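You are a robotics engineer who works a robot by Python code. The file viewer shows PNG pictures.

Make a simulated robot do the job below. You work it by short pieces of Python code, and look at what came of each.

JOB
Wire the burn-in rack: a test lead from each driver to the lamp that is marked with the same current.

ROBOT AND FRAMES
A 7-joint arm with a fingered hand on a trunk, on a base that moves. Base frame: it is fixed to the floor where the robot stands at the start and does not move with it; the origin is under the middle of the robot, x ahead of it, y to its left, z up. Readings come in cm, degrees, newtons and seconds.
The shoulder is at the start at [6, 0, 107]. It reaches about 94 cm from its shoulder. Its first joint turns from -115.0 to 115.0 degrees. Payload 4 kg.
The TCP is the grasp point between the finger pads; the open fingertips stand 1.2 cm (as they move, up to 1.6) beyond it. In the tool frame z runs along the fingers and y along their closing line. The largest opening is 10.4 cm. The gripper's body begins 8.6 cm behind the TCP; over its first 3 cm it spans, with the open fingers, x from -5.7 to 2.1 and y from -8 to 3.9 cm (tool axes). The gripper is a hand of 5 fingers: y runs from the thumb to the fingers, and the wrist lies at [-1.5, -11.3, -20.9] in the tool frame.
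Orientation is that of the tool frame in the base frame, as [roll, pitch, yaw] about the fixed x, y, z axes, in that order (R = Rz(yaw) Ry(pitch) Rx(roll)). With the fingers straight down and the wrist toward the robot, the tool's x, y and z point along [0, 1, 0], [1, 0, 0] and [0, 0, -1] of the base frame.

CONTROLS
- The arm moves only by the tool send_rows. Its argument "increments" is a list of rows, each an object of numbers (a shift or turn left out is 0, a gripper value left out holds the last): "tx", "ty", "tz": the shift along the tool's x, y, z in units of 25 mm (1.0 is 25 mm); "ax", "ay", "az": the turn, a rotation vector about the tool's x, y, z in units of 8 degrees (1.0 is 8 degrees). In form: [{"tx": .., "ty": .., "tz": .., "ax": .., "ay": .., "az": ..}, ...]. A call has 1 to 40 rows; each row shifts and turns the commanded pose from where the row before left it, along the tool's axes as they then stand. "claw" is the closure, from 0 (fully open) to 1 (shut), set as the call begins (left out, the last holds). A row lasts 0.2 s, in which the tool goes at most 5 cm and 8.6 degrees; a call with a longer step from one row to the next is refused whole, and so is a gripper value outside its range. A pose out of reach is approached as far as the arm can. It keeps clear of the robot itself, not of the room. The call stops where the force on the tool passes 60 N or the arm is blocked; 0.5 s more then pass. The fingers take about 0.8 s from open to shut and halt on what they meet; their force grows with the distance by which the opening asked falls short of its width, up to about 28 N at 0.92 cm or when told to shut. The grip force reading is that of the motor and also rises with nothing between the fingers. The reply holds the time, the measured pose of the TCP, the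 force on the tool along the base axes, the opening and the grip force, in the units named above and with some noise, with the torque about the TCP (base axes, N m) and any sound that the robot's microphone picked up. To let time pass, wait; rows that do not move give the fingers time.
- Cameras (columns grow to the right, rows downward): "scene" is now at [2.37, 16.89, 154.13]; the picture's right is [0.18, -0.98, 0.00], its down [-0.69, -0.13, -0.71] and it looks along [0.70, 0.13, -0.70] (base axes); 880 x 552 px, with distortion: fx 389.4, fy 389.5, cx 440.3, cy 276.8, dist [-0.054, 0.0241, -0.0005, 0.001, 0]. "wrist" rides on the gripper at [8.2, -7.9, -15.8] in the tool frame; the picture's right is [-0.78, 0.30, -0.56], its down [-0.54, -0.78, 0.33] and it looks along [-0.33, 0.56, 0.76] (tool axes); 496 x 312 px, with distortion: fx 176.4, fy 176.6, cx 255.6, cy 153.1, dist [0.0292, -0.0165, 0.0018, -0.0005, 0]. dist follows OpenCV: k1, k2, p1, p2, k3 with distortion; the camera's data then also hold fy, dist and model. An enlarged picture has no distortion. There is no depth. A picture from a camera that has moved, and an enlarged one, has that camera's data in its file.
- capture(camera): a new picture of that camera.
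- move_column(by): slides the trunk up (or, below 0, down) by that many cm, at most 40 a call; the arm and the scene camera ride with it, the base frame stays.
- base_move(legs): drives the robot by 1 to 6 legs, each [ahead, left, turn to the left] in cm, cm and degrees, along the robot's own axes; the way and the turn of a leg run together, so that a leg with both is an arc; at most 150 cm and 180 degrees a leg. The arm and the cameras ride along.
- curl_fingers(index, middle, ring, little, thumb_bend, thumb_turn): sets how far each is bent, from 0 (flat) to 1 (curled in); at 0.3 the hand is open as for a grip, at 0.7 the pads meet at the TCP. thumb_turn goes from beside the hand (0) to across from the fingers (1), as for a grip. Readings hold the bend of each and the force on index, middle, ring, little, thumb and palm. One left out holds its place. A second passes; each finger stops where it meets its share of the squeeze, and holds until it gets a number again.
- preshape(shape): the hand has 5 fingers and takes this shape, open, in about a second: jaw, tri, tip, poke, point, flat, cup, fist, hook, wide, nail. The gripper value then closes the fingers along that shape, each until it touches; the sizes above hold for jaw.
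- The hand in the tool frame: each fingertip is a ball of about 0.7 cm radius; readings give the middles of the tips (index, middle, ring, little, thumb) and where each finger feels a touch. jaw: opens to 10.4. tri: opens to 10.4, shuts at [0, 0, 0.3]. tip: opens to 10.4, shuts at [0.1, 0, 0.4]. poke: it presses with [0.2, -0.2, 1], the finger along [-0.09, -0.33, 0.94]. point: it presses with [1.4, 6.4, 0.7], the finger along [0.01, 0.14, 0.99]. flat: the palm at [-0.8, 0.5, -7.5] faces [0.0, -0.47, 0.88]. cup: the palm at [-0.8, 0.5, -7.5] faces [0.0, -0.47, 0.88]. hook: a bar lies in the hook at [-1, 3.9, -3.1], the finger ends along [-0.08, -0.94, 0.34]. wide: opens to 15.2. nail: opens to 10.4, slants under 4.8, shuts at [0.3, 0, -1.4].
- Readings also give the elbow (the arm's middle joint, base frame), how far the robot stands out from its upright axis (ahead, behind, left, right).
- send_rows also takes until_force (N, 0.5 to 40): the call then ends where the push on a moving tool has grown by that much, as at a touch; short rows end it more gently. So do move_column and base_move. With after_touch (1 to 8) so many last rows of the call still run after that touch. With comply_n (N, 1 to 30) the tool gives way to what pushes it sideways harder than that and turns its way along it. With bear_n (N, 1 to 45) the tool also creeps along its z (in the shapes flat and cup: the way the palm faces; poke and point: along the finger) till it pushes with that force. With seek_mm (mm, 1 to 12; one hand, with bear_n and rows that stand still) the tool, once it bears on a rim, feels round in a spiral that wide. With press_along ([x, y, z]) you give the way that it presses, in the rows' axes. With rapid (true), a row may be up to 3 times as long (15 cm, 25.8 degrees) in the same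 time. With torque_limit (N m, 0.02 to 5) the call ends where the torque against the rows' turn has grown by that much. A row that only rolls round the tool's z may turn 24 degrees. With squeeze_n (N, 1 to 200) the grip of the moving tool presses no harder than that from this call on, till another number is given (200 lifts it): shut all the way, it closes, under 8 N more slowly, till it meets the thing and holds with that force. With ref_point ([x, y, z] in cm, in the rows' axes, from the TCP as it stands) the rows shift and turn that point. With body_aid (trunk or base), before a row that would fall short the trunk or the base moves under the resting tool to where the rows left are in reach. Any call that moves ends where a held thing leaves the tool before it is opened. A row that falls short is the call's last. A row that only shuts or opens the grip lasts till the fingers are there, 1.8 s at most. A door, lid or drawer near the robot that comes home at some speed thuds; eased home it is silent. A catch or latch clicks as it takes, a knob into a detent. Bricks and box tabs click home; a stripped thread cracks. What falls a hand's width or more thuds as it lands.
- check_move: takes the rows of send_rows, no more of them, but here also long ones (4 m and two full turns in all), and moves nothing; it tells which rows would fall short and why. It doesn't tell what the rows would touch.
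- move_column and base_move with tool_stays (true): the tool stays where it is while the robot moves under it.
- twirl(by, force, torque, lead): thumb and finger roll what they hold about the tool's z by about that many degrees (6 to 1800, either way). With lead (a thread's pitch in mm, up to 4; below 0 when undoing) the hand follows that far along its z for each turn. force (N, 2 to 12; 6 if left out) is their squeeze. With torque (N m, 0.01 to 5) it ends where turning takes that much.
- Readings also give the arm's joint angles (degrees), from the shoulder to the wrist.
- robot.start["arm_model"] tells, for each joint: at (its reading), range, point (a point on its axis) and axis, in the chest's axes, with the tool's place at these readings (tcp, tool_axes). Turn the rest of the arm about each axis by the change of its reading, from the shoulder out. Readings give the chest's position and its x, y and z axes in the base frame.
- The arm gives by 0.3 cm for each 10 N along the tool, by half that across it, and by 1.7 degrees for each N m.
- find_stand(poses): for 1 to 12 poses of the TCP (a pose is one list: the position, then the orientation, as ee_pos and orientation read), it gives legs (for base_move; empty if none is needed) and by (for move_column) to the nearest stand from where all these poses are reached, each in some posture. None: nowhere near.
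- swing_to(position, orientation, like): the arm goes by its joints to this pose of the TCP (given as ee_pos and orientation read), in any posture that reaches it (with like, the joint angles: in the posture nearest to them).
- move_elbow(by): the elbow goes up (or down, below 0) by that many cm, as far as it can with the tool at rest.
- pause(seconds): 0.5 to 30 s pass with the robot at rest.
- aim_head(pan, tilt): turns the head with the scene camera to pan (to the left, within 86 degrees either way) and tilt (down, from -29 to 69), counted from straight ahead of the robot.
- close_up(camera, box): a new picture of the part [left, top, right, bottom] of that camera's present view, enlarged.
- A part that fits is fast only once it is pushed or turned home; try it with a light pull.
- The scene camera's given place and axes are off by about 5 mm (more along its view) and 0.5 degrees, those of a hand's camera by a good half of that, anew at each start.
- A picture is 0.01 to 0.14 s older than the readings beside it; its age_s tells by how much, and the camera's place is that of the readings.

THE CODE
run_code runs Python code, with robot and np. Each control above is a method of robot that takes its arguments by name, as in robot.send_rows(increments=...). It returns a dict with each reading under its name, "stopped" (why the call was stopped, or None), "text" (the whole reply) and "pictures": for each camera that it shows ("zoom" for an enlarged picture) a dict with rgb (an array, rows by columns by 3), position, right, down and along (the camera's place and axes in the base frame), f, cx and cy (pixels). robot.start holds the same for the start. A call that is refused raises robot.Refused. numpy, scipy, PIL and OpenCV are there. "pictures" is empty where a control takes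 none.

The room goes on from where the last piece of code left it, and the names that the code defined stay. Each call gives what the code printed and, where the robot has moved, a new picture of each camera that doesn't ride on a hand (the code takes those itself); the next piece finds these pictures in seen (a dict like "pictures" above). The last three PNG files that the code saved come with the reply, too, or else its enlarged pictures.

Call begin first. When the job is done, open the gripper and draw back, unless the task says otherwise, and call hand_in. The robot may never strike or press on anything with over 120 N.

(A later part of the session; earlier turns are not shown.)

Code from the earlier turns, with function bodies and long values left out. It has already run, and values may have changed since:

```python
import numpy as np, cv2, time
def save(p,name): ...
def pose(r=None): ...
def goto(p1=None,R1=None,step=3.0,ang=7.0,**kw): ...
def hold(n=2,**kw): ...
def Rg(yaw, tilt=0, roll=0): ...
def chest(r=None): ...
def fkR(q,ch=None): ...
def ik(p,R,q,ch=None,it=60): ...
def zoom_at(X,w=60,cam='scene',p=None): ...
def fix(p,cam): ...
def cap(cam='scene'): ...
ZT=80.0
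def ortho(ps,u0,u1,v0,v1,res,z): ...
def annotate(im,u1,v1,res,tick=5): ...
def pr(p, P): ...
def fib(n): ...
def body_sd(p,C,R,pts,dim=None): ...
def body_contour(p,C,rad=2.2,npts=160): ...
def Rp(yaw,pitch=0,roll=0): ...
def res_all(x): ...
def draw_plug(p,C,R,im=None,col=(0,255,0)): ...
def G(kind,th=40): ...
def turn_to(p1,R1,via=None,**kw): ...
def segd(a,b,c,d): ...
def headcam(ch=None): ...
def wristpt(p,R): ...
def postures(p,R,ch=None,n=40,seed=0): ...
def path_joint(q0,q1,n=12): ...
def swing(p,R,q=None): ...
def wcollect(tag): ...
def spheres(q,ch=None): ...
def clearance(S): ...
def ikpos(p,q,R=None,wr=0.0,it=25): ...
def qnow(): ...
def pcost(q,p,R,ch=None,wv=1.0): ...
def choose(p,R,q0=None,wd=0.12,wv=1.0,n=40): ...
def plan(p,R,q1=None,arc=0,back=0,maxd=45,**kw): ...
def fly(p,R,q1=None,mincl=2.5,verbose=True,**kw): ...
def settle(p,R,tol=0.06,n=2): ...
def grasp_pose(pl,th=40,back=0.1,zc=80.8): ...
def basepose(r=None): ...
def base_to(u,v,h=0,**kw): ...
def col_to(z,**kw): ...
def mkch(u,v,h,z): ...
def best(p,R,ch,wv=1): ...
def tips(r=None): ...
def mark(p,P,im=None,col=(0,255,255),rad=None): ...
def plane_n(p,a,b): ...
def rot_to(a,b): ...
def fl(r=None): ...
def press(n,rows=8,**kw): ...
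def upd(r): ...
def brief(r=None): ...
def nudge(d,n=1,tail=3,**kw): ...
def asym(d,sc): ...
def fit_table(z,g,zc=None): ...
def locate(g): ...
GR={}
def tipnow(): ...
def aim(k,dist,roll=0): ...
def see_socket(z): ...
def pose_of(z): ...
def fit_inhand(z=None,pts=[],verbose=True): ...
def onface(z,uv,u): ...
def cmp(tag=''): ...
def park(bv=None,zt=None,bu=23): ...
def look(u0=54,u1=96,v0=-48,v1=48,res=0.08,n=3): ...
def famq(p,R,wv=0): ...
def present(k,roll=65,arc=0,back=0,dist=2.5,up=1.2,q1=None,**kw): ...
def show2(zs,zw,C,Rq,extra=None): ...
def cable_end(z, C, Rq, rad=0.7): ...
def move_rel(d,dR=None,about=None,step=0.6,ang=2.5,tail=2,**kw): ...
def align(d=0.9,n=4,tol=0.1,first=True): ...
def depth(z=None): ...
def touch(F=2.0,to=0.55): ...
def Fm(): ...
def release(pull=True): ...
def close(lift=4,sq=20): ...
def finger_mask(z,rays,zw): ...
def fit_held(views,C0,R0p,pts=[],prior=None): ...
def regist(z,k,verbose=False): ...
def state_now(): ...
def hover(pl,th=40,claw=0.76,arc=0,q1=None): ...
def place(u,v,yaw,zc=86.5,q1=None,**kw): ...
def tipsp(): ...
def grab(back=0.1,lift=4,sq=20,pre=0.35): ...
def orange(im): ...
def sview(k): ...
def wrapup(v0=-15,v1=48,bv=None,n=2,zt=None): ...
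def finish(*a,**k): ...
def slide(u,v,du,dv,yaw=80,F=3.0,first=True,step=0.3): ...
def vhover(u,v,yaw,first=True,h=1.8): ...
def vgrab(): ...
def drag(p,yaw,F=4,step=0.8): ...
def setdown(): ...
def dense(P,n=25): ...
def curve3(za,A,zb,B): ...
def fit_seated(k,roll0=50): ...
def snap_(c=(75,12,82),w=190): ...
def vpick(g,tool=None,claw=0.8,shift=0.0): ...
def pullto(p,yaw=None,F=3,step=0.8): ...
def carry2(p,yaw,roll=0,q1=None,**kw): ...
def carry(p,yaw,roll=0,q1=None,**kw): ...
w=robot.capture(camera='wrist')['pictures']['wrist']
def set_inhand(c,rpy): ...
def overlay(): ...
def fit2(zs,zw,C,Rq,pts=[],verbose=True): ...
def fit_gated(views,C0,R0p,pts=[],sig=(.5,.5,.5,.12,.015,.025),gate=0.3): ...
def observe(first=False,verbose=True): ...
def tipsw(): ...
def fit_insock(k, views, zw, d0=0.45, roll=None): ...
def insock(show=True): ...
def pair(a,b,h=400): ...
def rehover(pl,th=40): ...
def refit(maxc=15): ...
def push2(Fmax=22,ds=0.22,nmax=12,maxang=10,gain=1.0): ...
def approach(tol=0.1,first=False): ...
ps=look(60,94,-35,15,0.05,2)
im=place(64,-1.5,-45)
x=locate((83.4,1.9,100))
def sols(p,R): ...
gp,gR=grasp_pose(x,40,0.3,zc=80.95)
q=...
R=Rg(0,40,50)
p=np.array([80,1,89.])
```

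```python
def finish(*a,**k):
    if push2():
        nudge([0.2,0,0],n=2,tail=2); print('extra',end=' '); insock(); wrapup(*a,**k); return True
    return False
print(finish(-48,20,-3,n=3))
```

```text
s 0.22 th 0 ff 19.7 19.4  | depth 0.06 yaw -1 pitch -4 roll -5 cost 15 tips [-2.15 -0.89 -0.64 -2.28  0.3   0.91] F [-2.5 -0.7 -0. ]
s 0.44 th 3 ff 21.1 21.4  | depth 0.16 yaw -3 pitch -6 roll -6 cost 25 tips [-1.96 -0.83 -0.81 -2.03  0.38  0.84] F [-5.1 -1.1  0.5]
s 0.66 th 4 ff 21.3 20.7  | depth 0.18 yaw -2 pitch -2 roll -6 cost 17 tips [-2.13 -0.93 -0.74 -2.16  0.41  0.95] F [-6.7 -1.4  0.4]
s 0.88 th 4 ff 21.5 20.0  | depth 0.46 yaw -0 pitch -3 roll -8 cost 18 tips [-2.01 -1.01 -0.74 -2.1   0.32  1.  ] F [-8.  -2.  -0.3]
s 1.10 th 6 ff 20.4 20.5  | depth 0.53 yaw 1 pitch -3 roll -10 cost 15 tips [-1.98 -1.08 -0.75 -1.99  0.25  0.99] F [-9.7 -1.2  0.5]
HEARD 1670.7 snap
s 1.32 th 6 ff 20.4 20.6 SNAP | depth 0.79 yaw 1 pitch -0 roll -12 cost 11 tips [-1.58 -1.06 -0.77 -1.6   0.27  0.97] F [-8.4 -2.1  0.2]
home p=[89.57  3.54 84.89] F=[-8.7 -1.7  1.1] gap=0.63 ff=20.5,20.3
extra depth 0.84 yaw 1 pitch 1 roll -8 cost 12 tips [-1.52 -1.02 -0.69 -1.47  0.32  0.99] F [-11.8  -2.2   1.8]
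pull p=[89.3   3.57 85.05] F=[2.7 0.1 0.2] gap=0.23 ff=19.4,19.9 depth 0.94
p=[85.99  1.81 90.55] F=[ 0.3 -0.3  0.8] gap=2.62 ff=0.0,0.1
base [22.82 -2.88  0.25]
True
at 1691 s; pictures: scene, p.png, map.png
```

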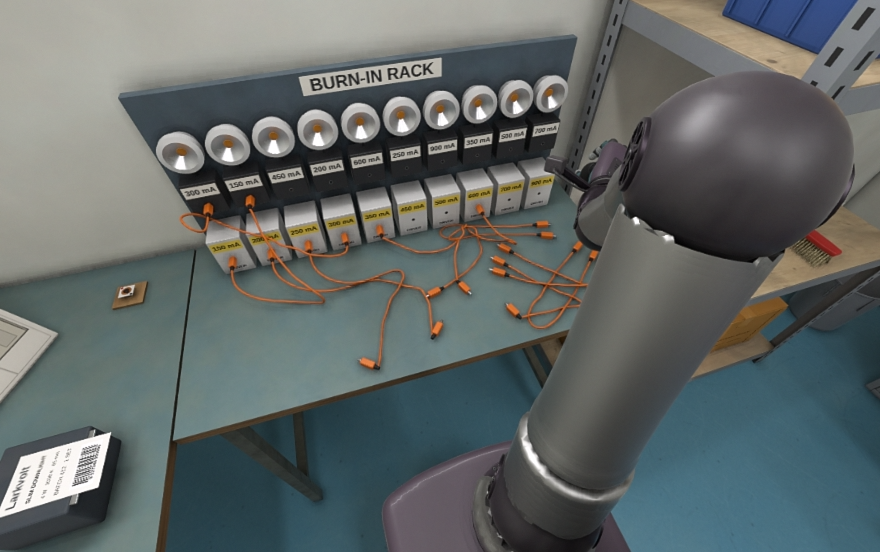

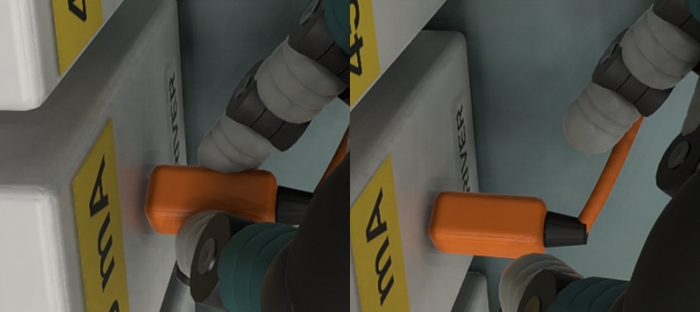

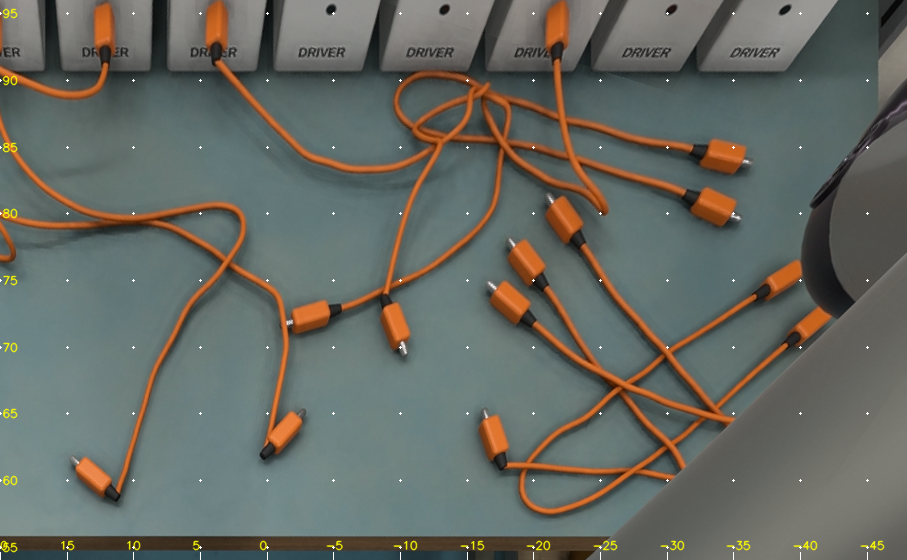

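```python
p=np.array([70,-44,97.]); R=Rg(90,0); q=famq(p,R); fly(p,R,q); hold(2)
w=cap('wrist'); ps=[w]+[zoom_at(np.array(c,float),130,'wrist') for c in ([62,-37,80],[62,-27,80],[70,-30,80],[60,-20,80],[72,-21,80])]
im=ortho(ps,55,82,-46,-12,0.035,ZT+0.3); save({'rgb':annotate(im,82,-12,0.035)},'w.png')
```

```text
fly 3 clear -2.0 low 95.7 [  34.   36.  -33.   76. -122.  -64.   98.]
Traceback (most recent call last):
  File "code174", line 1, in <module>
    p=np.array([70,-44,97.]); R=Rg(90,0); q=famq(p,R); fly(p,R,q); hold(2)
                                                       ~~~^^^^^^^
  File "code20", line 53, in fly
    if cl<mincl: raise Exception('path too close')
                 ^^^^^^^^^^^^^^^^^^^^^^^^^^^^^^^^^
Exception: path too close
at 1691 s; pictures: none, as the robot has not moved
```

```python
def parkL(bv=None,q1=-55):
    p0=pose()[0]
    if p0[2]<96: goto([min(p0[0],82),p0[1],98])
    q=np.array([q1,18,5,118,0,-38,30.]); p,R,_=fkR(q); print(p); r=fly(p,R,q,verbose=True,maxd=35)
    if bv is not None: print('base',base_to(23,bv))
parkL(-12)
look(54,94,-47,-7,0.04,2)
```

```text
[ 55.34  48.9  102.02]
fly 3 clear 12.9 low 100.8 [-55.  18.   5. 118.  -0. -38.  30.]
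base [ 22.97 -11.32   0.35]
at 1701 s; pictures: scene, map.png
```

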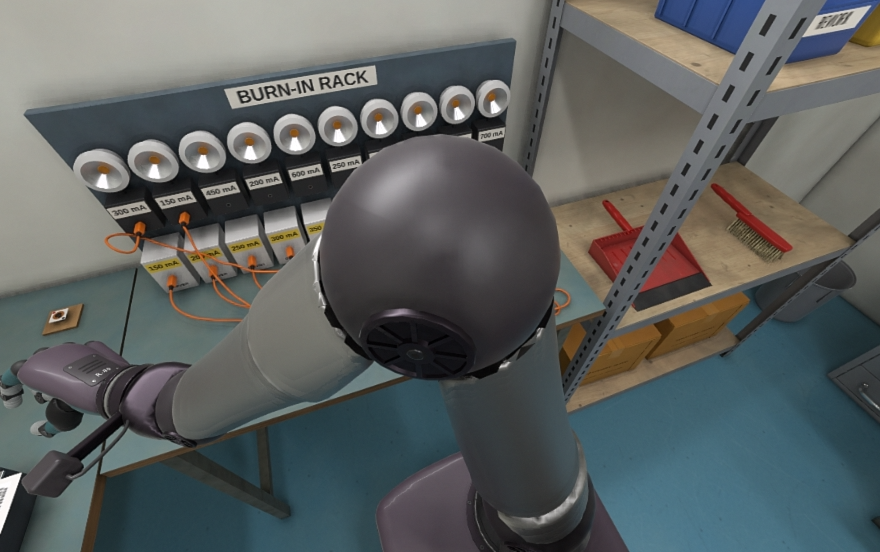

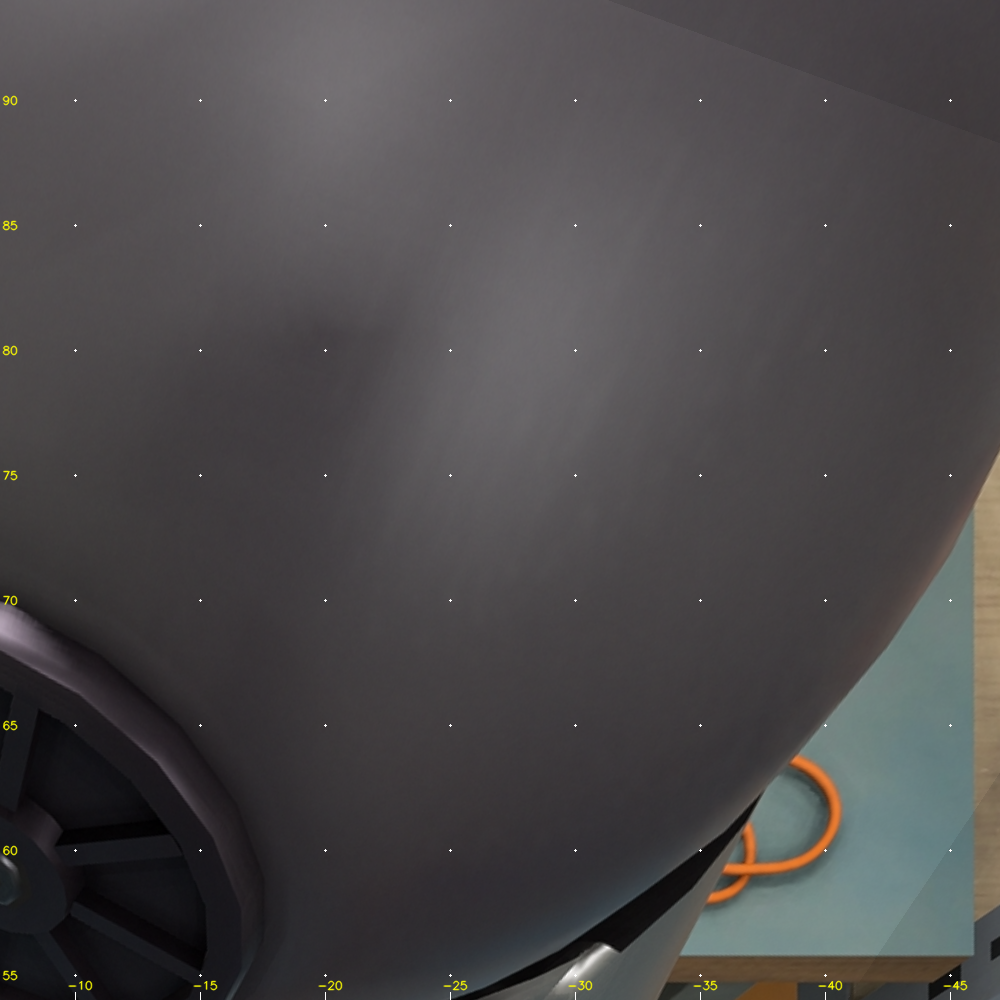

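```python
print(base_to(23,-3))
p=np.array([78,-20,96.]); R=Rg(165,0); q=famq(p,R); fly(p,R,q); hold(2)
w=cap('wrist'); ps=[w]+[zoom_at(np.array(c,float),150,'wrist') for c in ([62,-37,80],[62,-27,80],[70,-33,80],[60,-20,80],[72,-24,80])]
im=ortho(ps,55,82,-46,-12,0.035,ZT+0.3); save({'rgb':annotate(im,82,-12,0.035)},'w.png')
```

```text
[23.24 -3.05  0.25]
fly 4 clear 10.2 low 94.7 [  24.   39.  -12.   68. -138.  -89.   64.]
at 1710 s; pictures: scene, w.png
```

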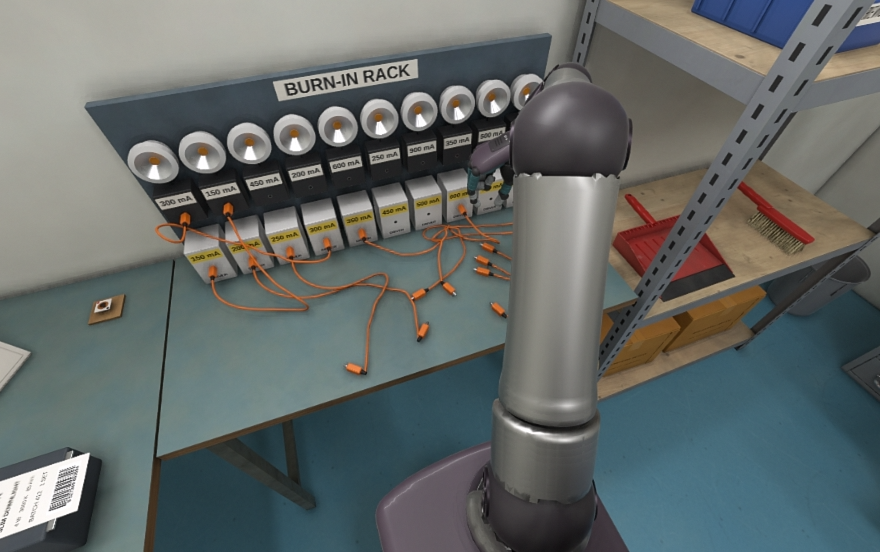

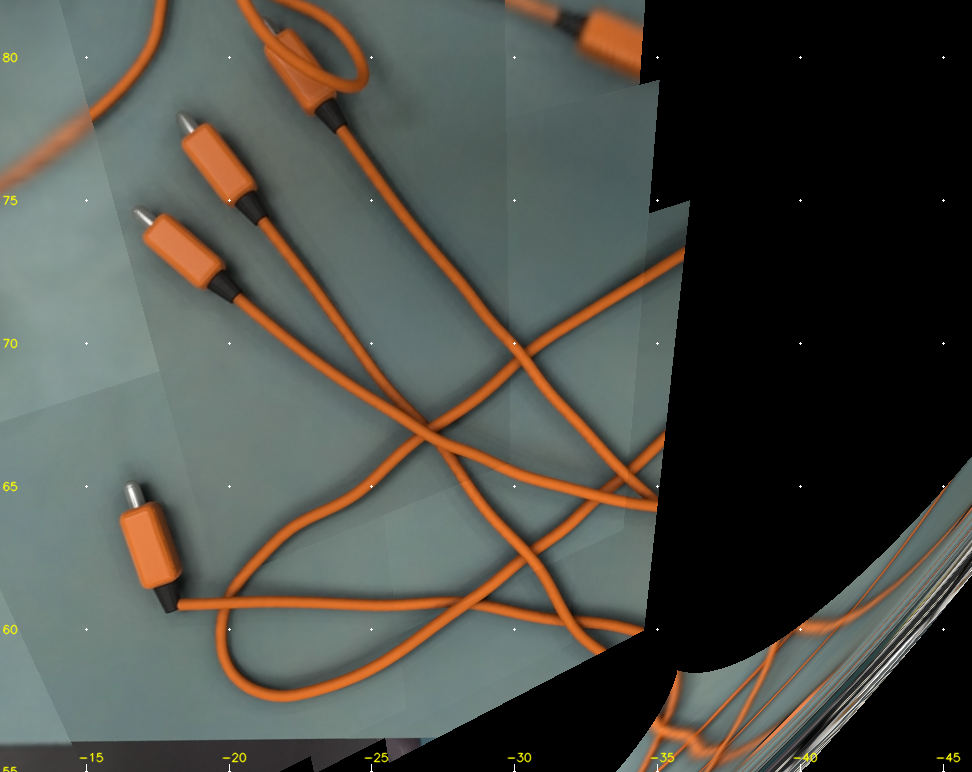

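```python
park(-2); look(54,94,-40,0,0.05,2); x=locate((73.3,-18.2,50))
gp,gR=grasp_pose(x,37,0.3,zc=80.95)
for c,q in sols(gp,gR)[:6]: print(round(c),np.round(q))
hover(x,37,claw=0.81); grab(back=0.3); refit()
```

```text
base [22.76 -2.22 -0.05]
locate [ 73.27 -18.19  48.61] 1.0
16 [ 19.  33. -19. 124. 126.  40. -95.]
24 [  34.   32.   -2.  124.  128.   33. -103.]
35 [ 41.  32.   5. 124. -50. -30.  73.]
46 [  47.   33.   13.  124.  132.   28. -112.]
70 [ 61.  36.  29. 124. -39. -22.  53.]
85 [ 94.  69.  73. 124.  48. -28. -62.]
fly 2 clear 8.9 low 88.9 [ 19.  18. -19. 123. -78. -30. 109.]
wrist fit [ 73.35 -18.22  48.97] 0.63 d [ 0.08 -0.02  0.36] [ 20.  30. -18. 124. -60. -37.  89.]
touch p=[ 72.99 -18.76  81.2 ] F=[ 0.2 -0.   0.9] gap=2.03 ff=0.1,1.1
pre p=[ 73.03 -18.73  81.19] F=[-0.7 -0.6  4.9] gap=2.15 ff=0.1,4.6 [ 0.22 -1.66 -0.26  0.24  1.82 -0.28]
closed p=[ 73.13 -18.59  81.19] F=[-0.2  0.2  2. ] gap=1.05 ff=9.8,9.7
in hand [ 0.52  0.05 -0.59] rpy [-1. -0.  3.] cost 9 mid [ 0.36  0.1  -0.21] lag [ 0.08 -0.08 -0.08]
[ 0.37 -1.1  -0.32  0.35  1.3  -0.1 ]
in hand [ 0.53  0.05 -0.64] rpy [-1. -0.  3.] cost 5 mid [ 0.31  0.07 -0.27] lag [ 0.08 -0.09  0.04]
lifted p=[ 72.99 -18.6   85.14] F=[ 0.   0.2 -0.3] gap=1.0 ff=8.3,8.3 [ 0.37 -1.1  -0.32  0.25  1.25 -0.22]
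in hand [ 0.52  0.06 -0.64] rpy [-1.  0.  3.] cost 4 mid [ 0.31  0.07 -0.27] lag [ 0.08 -0.09  0.04]
at 1736 s; pictures: scene, map.png, g.png
```

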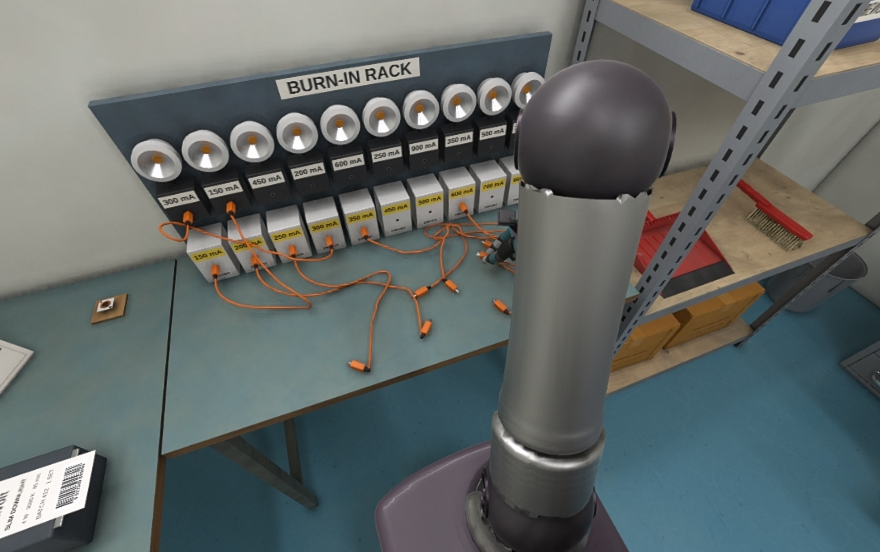

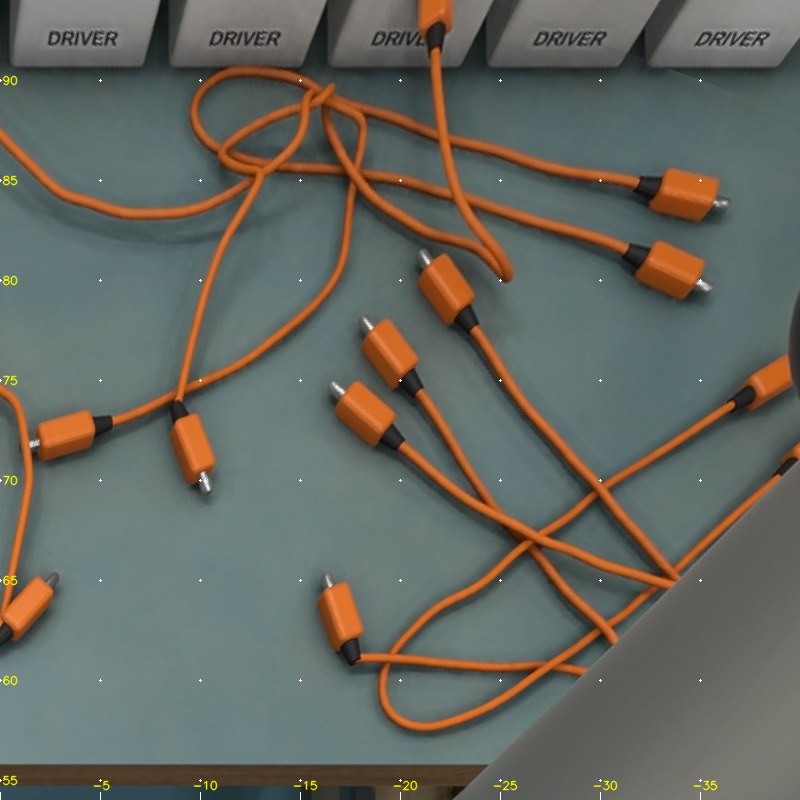

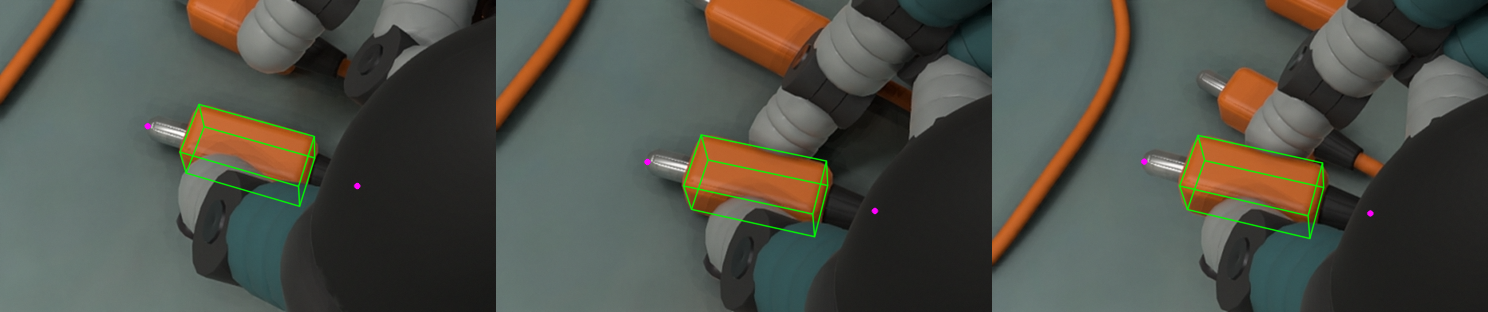

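```python
pullto((73,-22,98),48,F=3,step=1.5)
R=Rg(10,37,45); p=np.array([77,-19,99.]); fly(p,R,famq(p,R,1),maxd=20); print(brief())
print(base_to(23,0)); refit()
upd(robot.aim_head(pan=-22,tilt=50)); save(zoom_at(np.array([72,-24,84.]),260),'z.png')
```

```text
p=[ 73.03 -21.95  98.11] F=[ 0.1 -0.2 -0.4] gap=0.81 ff=7.7,7.6 [  21.   11.  -21.  115. -107.  -33.  138.]
fly 12 clear 15.5 low 96.7 [ 87.  65. 102.  99. 115. -68. -59.]
p=[ 77.   -19.02  99.  ] F=[ 0.5  0.1 -0.7] gap=0.85 ff=8.5,8.5
[23.25 -0.01  0.05]
in hand [ 0.53  0.27 -0.59] rpy [-3. -0.  3.] cost 8 mid [ 0.32  0.14 -0.22] lag [ 0.17 -0.41 -0.13]
at 1759 s; pictures: scene, z.png
```

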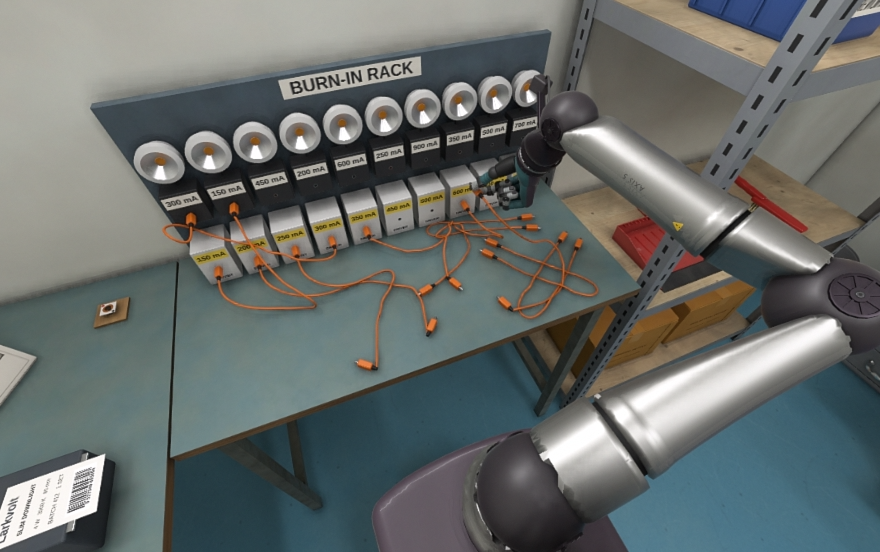

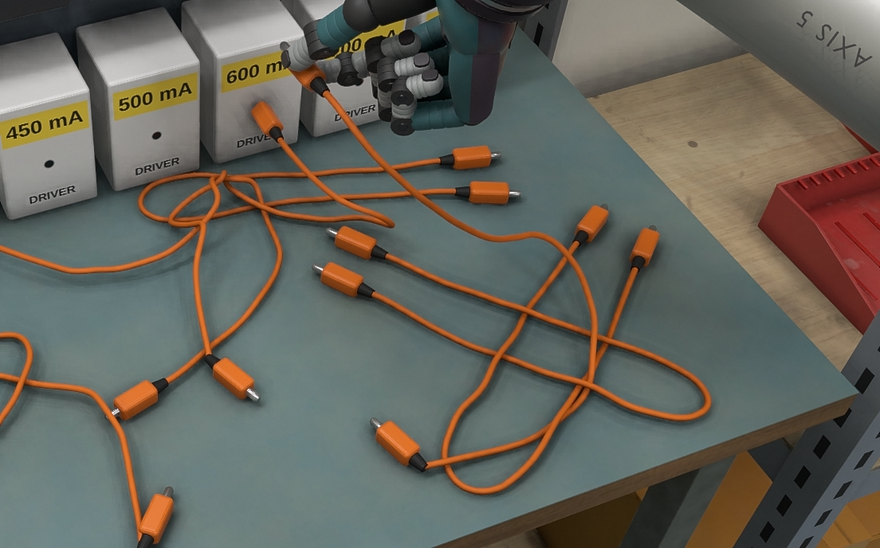

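```python
save(zoom_at(np.array([63,-26,81.5]),130),'z.png')
```

```text
at 1763 s; pictures: z.png
```

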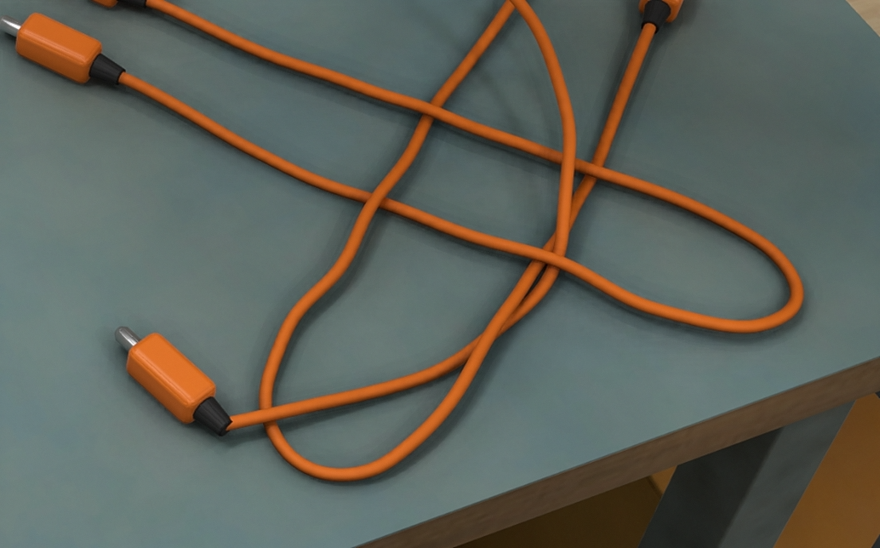

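```python
R=Rg(0,37,10); p=np.array([76,-36,104.]); q,e=ik(p,R,qnow()); print(np.round(q),e)
fly(p,R,q,maxd=15); print(brief())
ims=[snap_((64,-26,84),170)]
for p in ([77,-39,111],[78,-40,116]):
    q,e=ik(np.array(p,float),R,qnow()); print('cl',clearance(spheres(q)).min())
    pullto(p,None,F=2); ims.append(snap_((64,-26,84),170))
save({'rgb':np.hstack(ims)},'z.png')
```

```text
[ 94.  56.  96.  92.  91. -66. -66.] 3.3502319962628716e-07
fly 2 clear 8.0 low 96.9 [ 94.  56.  96.  92.  91. -66. -66.]
p=[ 76.04 -35.94 103.9 ] F=[-0.1  0.3 -0.1] gap=0.85 ff=8.1,8.0
cl 4.95882307130266
p=[ 76.8  -38.98 111.03] F=[-0.1 -0.2 -0.1] gap=0.93 ff=8.1,8.1 [ 90.  53.  98.  78.  98. -71. -77.]
cl 3.9581731700040024
p=[ 78.15 -40.   115.91] F=[-0.2  0.2 -0.2] gap=0.92 ff=8.1,8.1 [ 84.  51.  98.  67. 100. -75. -84.]
at 1778 s; pictures: scene, z.png
```

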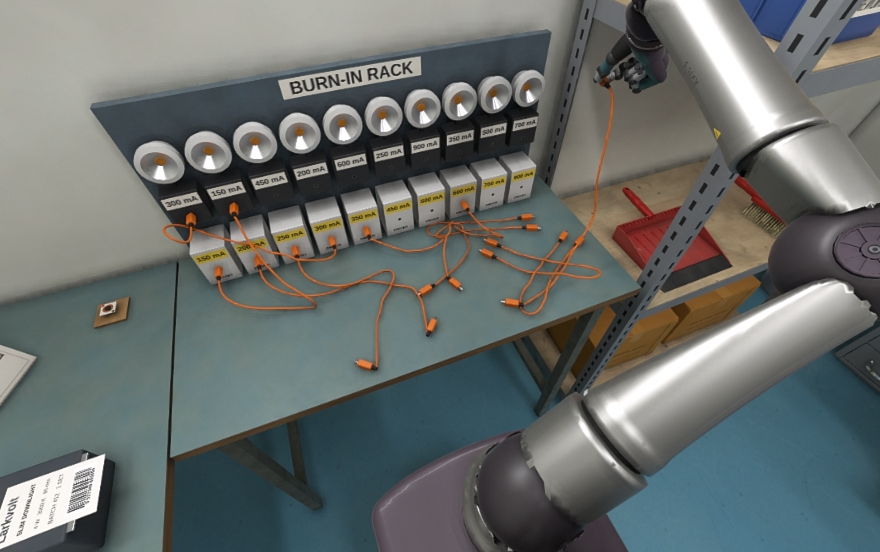

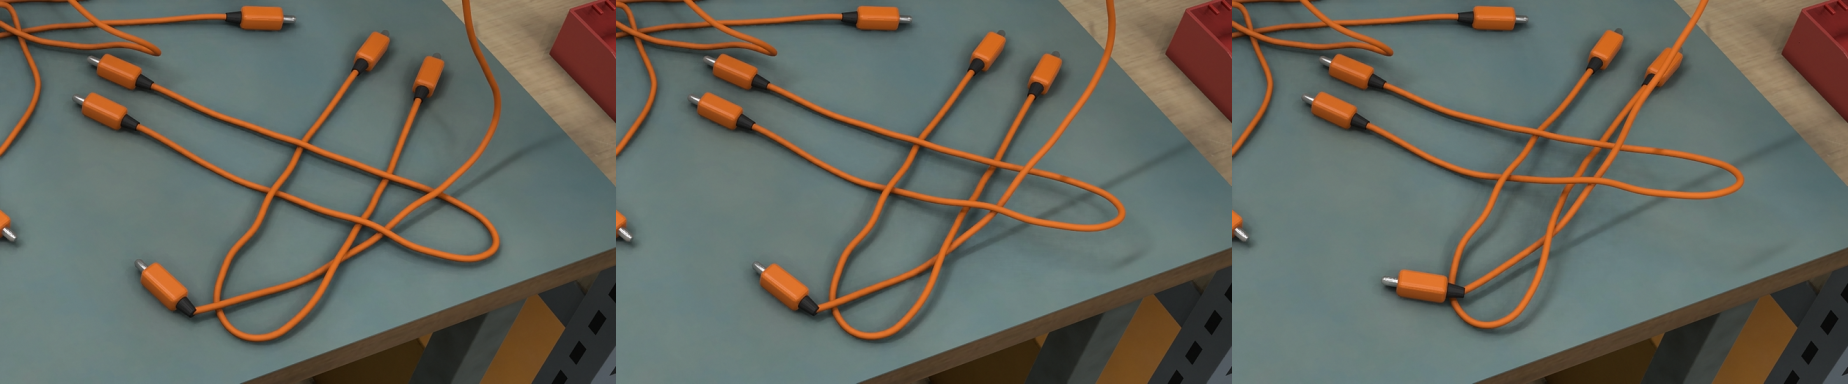

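```python
ims=[]
for p in ([78,-39.5,120],[78,-39,124],[77,-38,128]):
    q,e=ik(np.array(p,float),R,qnow()); c=clearance(spheres(q)).min(); print('cl',c,e)
    if c<2.5: break
    pullto(p,None,F=2); ims.append(snap_((66,-28,86),170))
save({'rgb':np.hstack(ims)},'z.png')
```

```text
cl 4.458745614813566 8.83402119198621e-05
p=[ 78.08 -39.64 119.94] F=[-0.4  0.1 -0.4] gap=0.82 ff=8.2,8.1 [ 81.  48.  99.  60. 102. -79. -87.]
cl 4.963967224032324 1.320204292830113e-06
p=[ 78.13 -39.03 124.18] F=[-0.2  0.3 -0.5] gap=0.77 ff=7.8,7.7 [ 77.  46.  98.  52. 102. -84. -91.]
cl 5.957676453842851 2.013814173198417e-06
p=[ 77.06 -38.01 127.92] F=[-0.3 -0.4  0.1] gap=0.76 ff=7.9,7.9 [ 74.  43.  99.  45. 103. -88. -94.]
at 1791 s; pictures: scene, z.png
```

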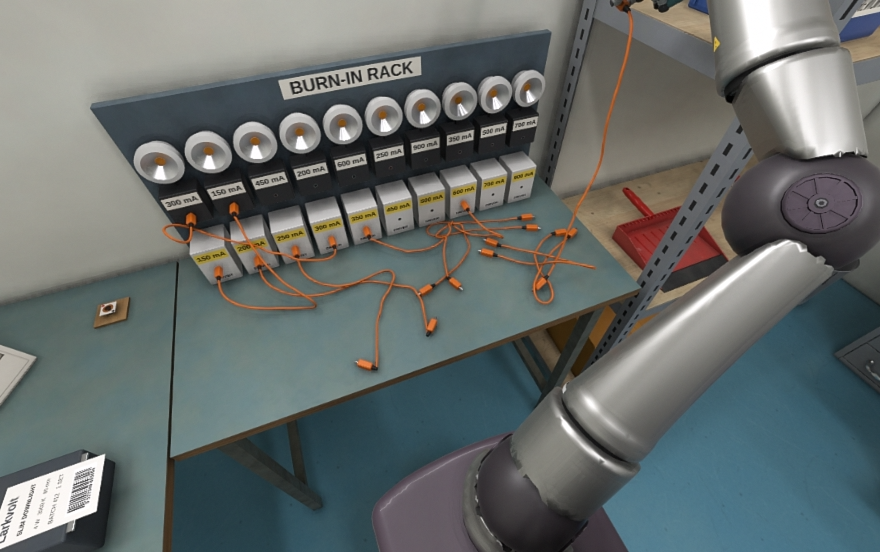

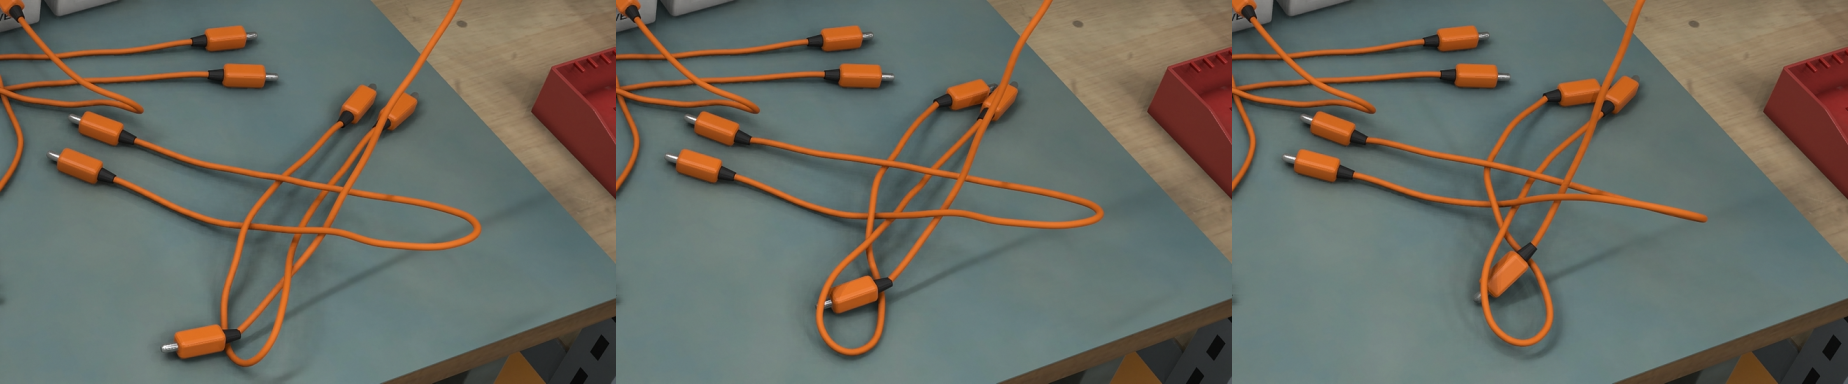

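```python
ims=[]
for p in ([75,-36.5,132],[73,-35,136],[71,-33,140]):
    q,e=ik(np.array(p,float),R,qnow()); c=clearance(spheres(q)).min(); print('cl',c,e)
    if c<2.5: break
    pullto(p,None,F=2); ims.append(snap_((66,-28,88),170))
save({'rgb':np.hstack(ims)},'z.png')
```

```text
cl 7.458979495923423 4.186607549129893e-06
p=[ 74.85 -36.36 131.97] F=[-0.2 -0.2 -0.1] gap=0.76 ff=7.9,8.0 [ 73.  39. 100.  40. 104. -92. -98.]
cl 8.960377749605279 1.6705391612624978e-05
p=[ 72.99 -35.03 136.13] F=[-0.2 -0.  -0.3] gap=0.78 ff=8.5,8.3 [  67.   36.   98.   30.  103.  -98. -102.]
cl 10.96006730060467 1.7218599833288125e-05
p=[ 71.06 -33.01 140.01] F=[ 0.3  0.  -0.3] gap=0.94 ff=8.9,9.0 [  58.   32.   94.   18.  100. -103. -108.]
at 1805 s; pictures: scene, z.png
```

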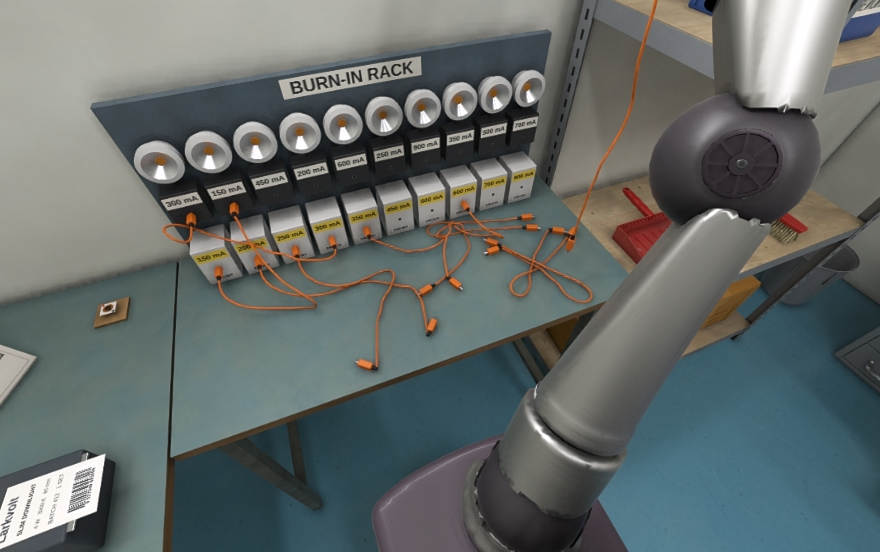

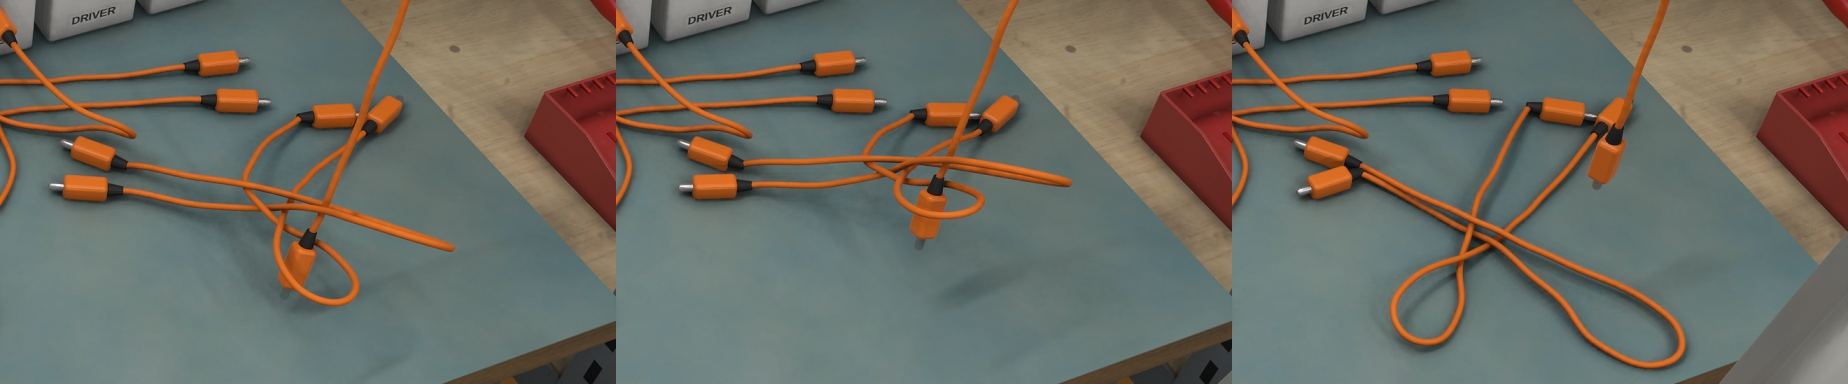

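```python
pullto((74,-16,138),None,F=3,step=1.2); robot.pause(seconds=2); hold(1)
w=cap('wrist'); save(w,'w.png'); save(zoom_at(np.array([70,-16,84.]),200),'z.png'); print(brief(),chest()[0])
```

```text
p=[ 73.93 -16.11 138.03] F=[ 0.4  0.4 -0.1] gap=0.94 ff=8.9,8.8 [  63.   25.  102.   45.  108. -105.  -81.]
p=[ 73.93 -16.11 138.02] F=[-0.5 -0.4 -0.3] gap=0.96 ff=7.8,7.7 [23.06  0.15 99.3 ]
at 1817 s; pictures: scene, w.png, z.png
```

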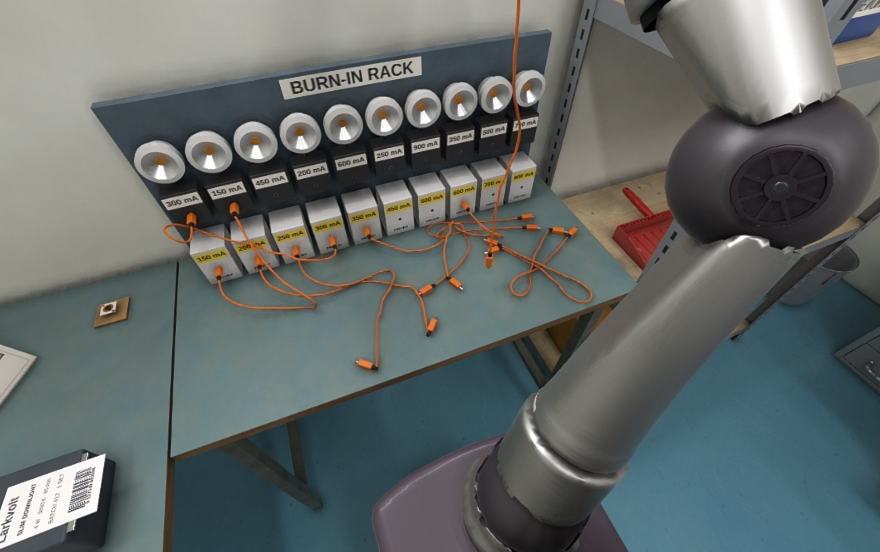

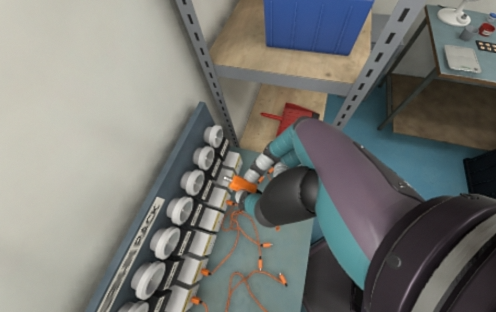

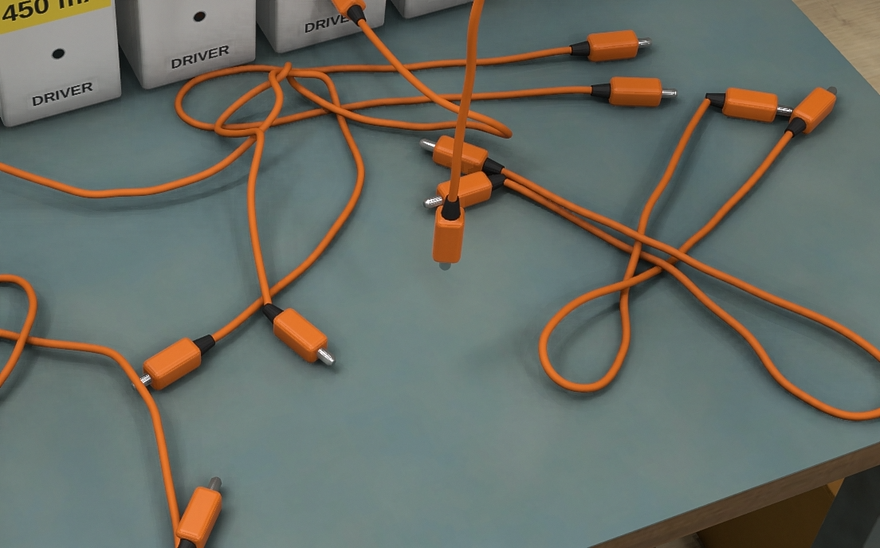

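```python
ims=[]
pullto((77,-16,136),None,F=4,step=1.0); pullto((76,-16,132),None,F=4,step=1.0); pullto((71,-16,127),None,F=4,step=1.0); ims.append(snap_((68,-12,84),220))
goto((67,-14,121),Rg(0,37,25),step=1.2); goto((66,-7,113),Rg(0,37,40),step=1.2); hold(1); ims.append(snap_((68,-12,84),220)); print(np.round(qnow()))
goto((70,-4,104),Rg(0,37,45),step=1.2); goto((78,-4,95),Rg(0,37,50),step=1.2); hold(1); ims.append(snap_((68,-12,84),220)); print(brief(),np.round(qnow()))
save({'rgb':np.hstack(ims)},'z.png')
```

```text
p=[ 76.84 -16.08 135.95] F=[ 0.4 -0.2 -0.5] gap=0.96 ff=8.1,8.0 [  58.   28.   98.   46.  106. -103.  -79.]
p=[ 76.1  -15.76 132.13] F=[ 0.2 -0.2 -0.4] gap=0.96 ff=8.1,8.1 [ 71.  29. 106.  60. 109. -98. -72.]
p=[ 71.02 -16.25 126.64] F=[-0.  -0.5 -0. ] gap=0.96 ff=8.0,7.9 [ 93.  34. 124.  80. 110. -95. -64.]
[ 99.  52. 133. 108. 125. -86. -36.]
p=[78.21 -4.02 95.03] F=[0.  0.4 0.1] gap=0.98 ff=8.3,8.3 [ 77.  58.  96. 112. 108. -57. -24.]
at 1839 s; pictures: scene, z.png
```

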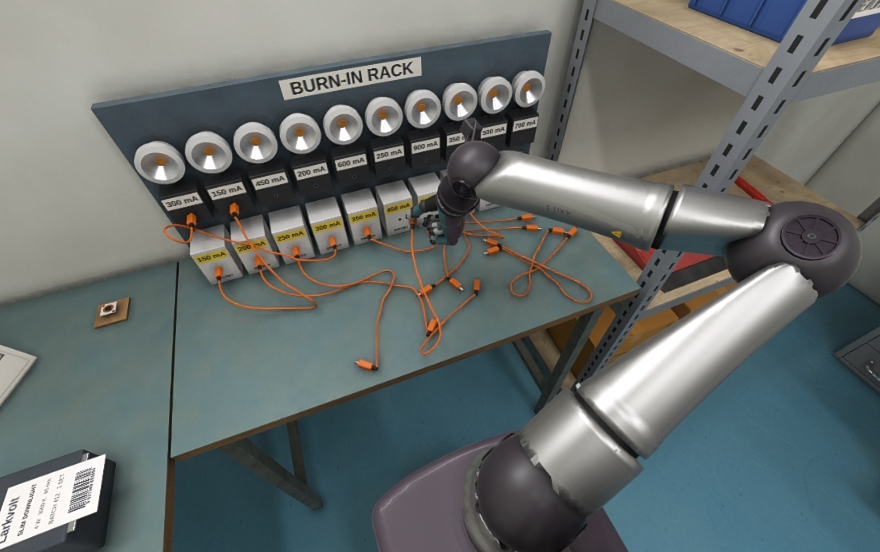

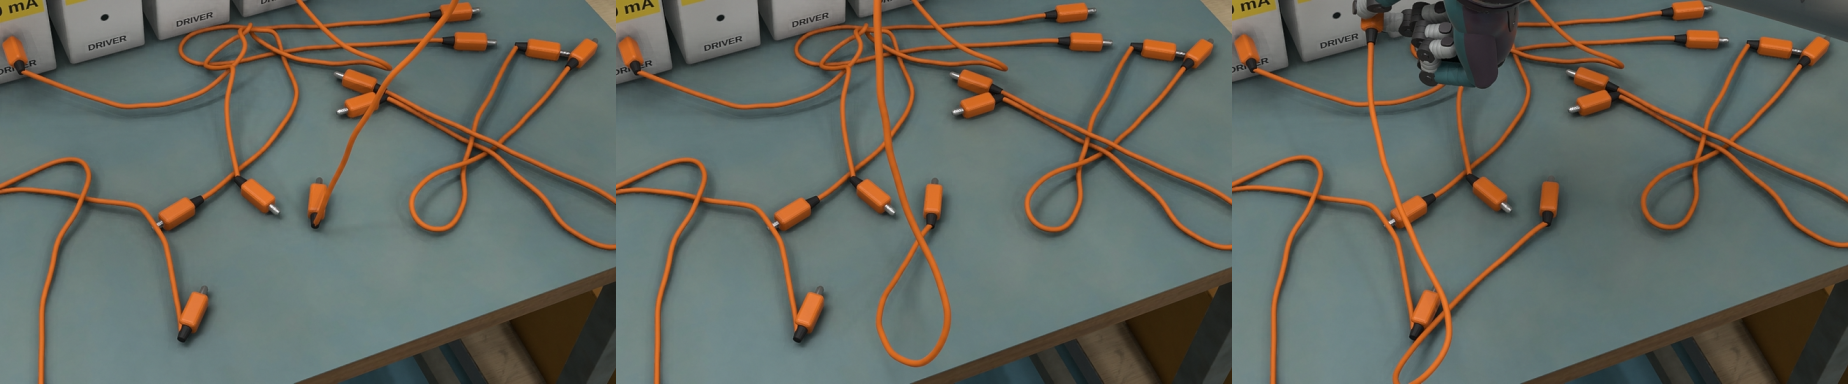

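```python
refit(); upd(robot.aim_head(pan=-15,tilt=50)); present(5,57,mincl=2,dist=2.5,up=0.6); print(approach())
```

```text
in hand [ 0.75  0.14 -0.54] rpy [ 15.  -0. -11.] cost 11 mid [ 0.35  0.03 -0.15] lag [ 0.14 -0.02  0.21]
fly 1 clear 1.8 low 81.8 [ 69.  74.  80. 104.  95. -37. -33.]
Traceback (most recent call last):
  File "code185", line 1, in <module>
    refit(); upd(robot.aim_head(pan=-15,tilt=50)); present(5,57,mincl=2,dist=2.5,up=0.6); print(approach())
                                                   ~~~~~~~^^^^^^^^^^^^^^^^^^^^^^^^^^^^^^
  File "code50", line 4, in present
    fly(p,R,famq(p,R,1) if q1 is None else q1,arc=arc,back=back,maxd=35,**kw); print(brief())
    ~~~^^^^^^^^^^^^^^^^^^^^^^^^^^^^^^^^^^^^^^^^^^^^^^^^^^^^^^^^^^^^^^^^^^^^^^
  File "code20", line 53, in fly
    if cl<mincl: raise Exception('path too close')
                 ^^^^^^^^^^^^^^^^^^^^^^^^^^^^^^^^^
Exception: path too close
at 1840 s; pictures: scene, 2391_zoom.png
```

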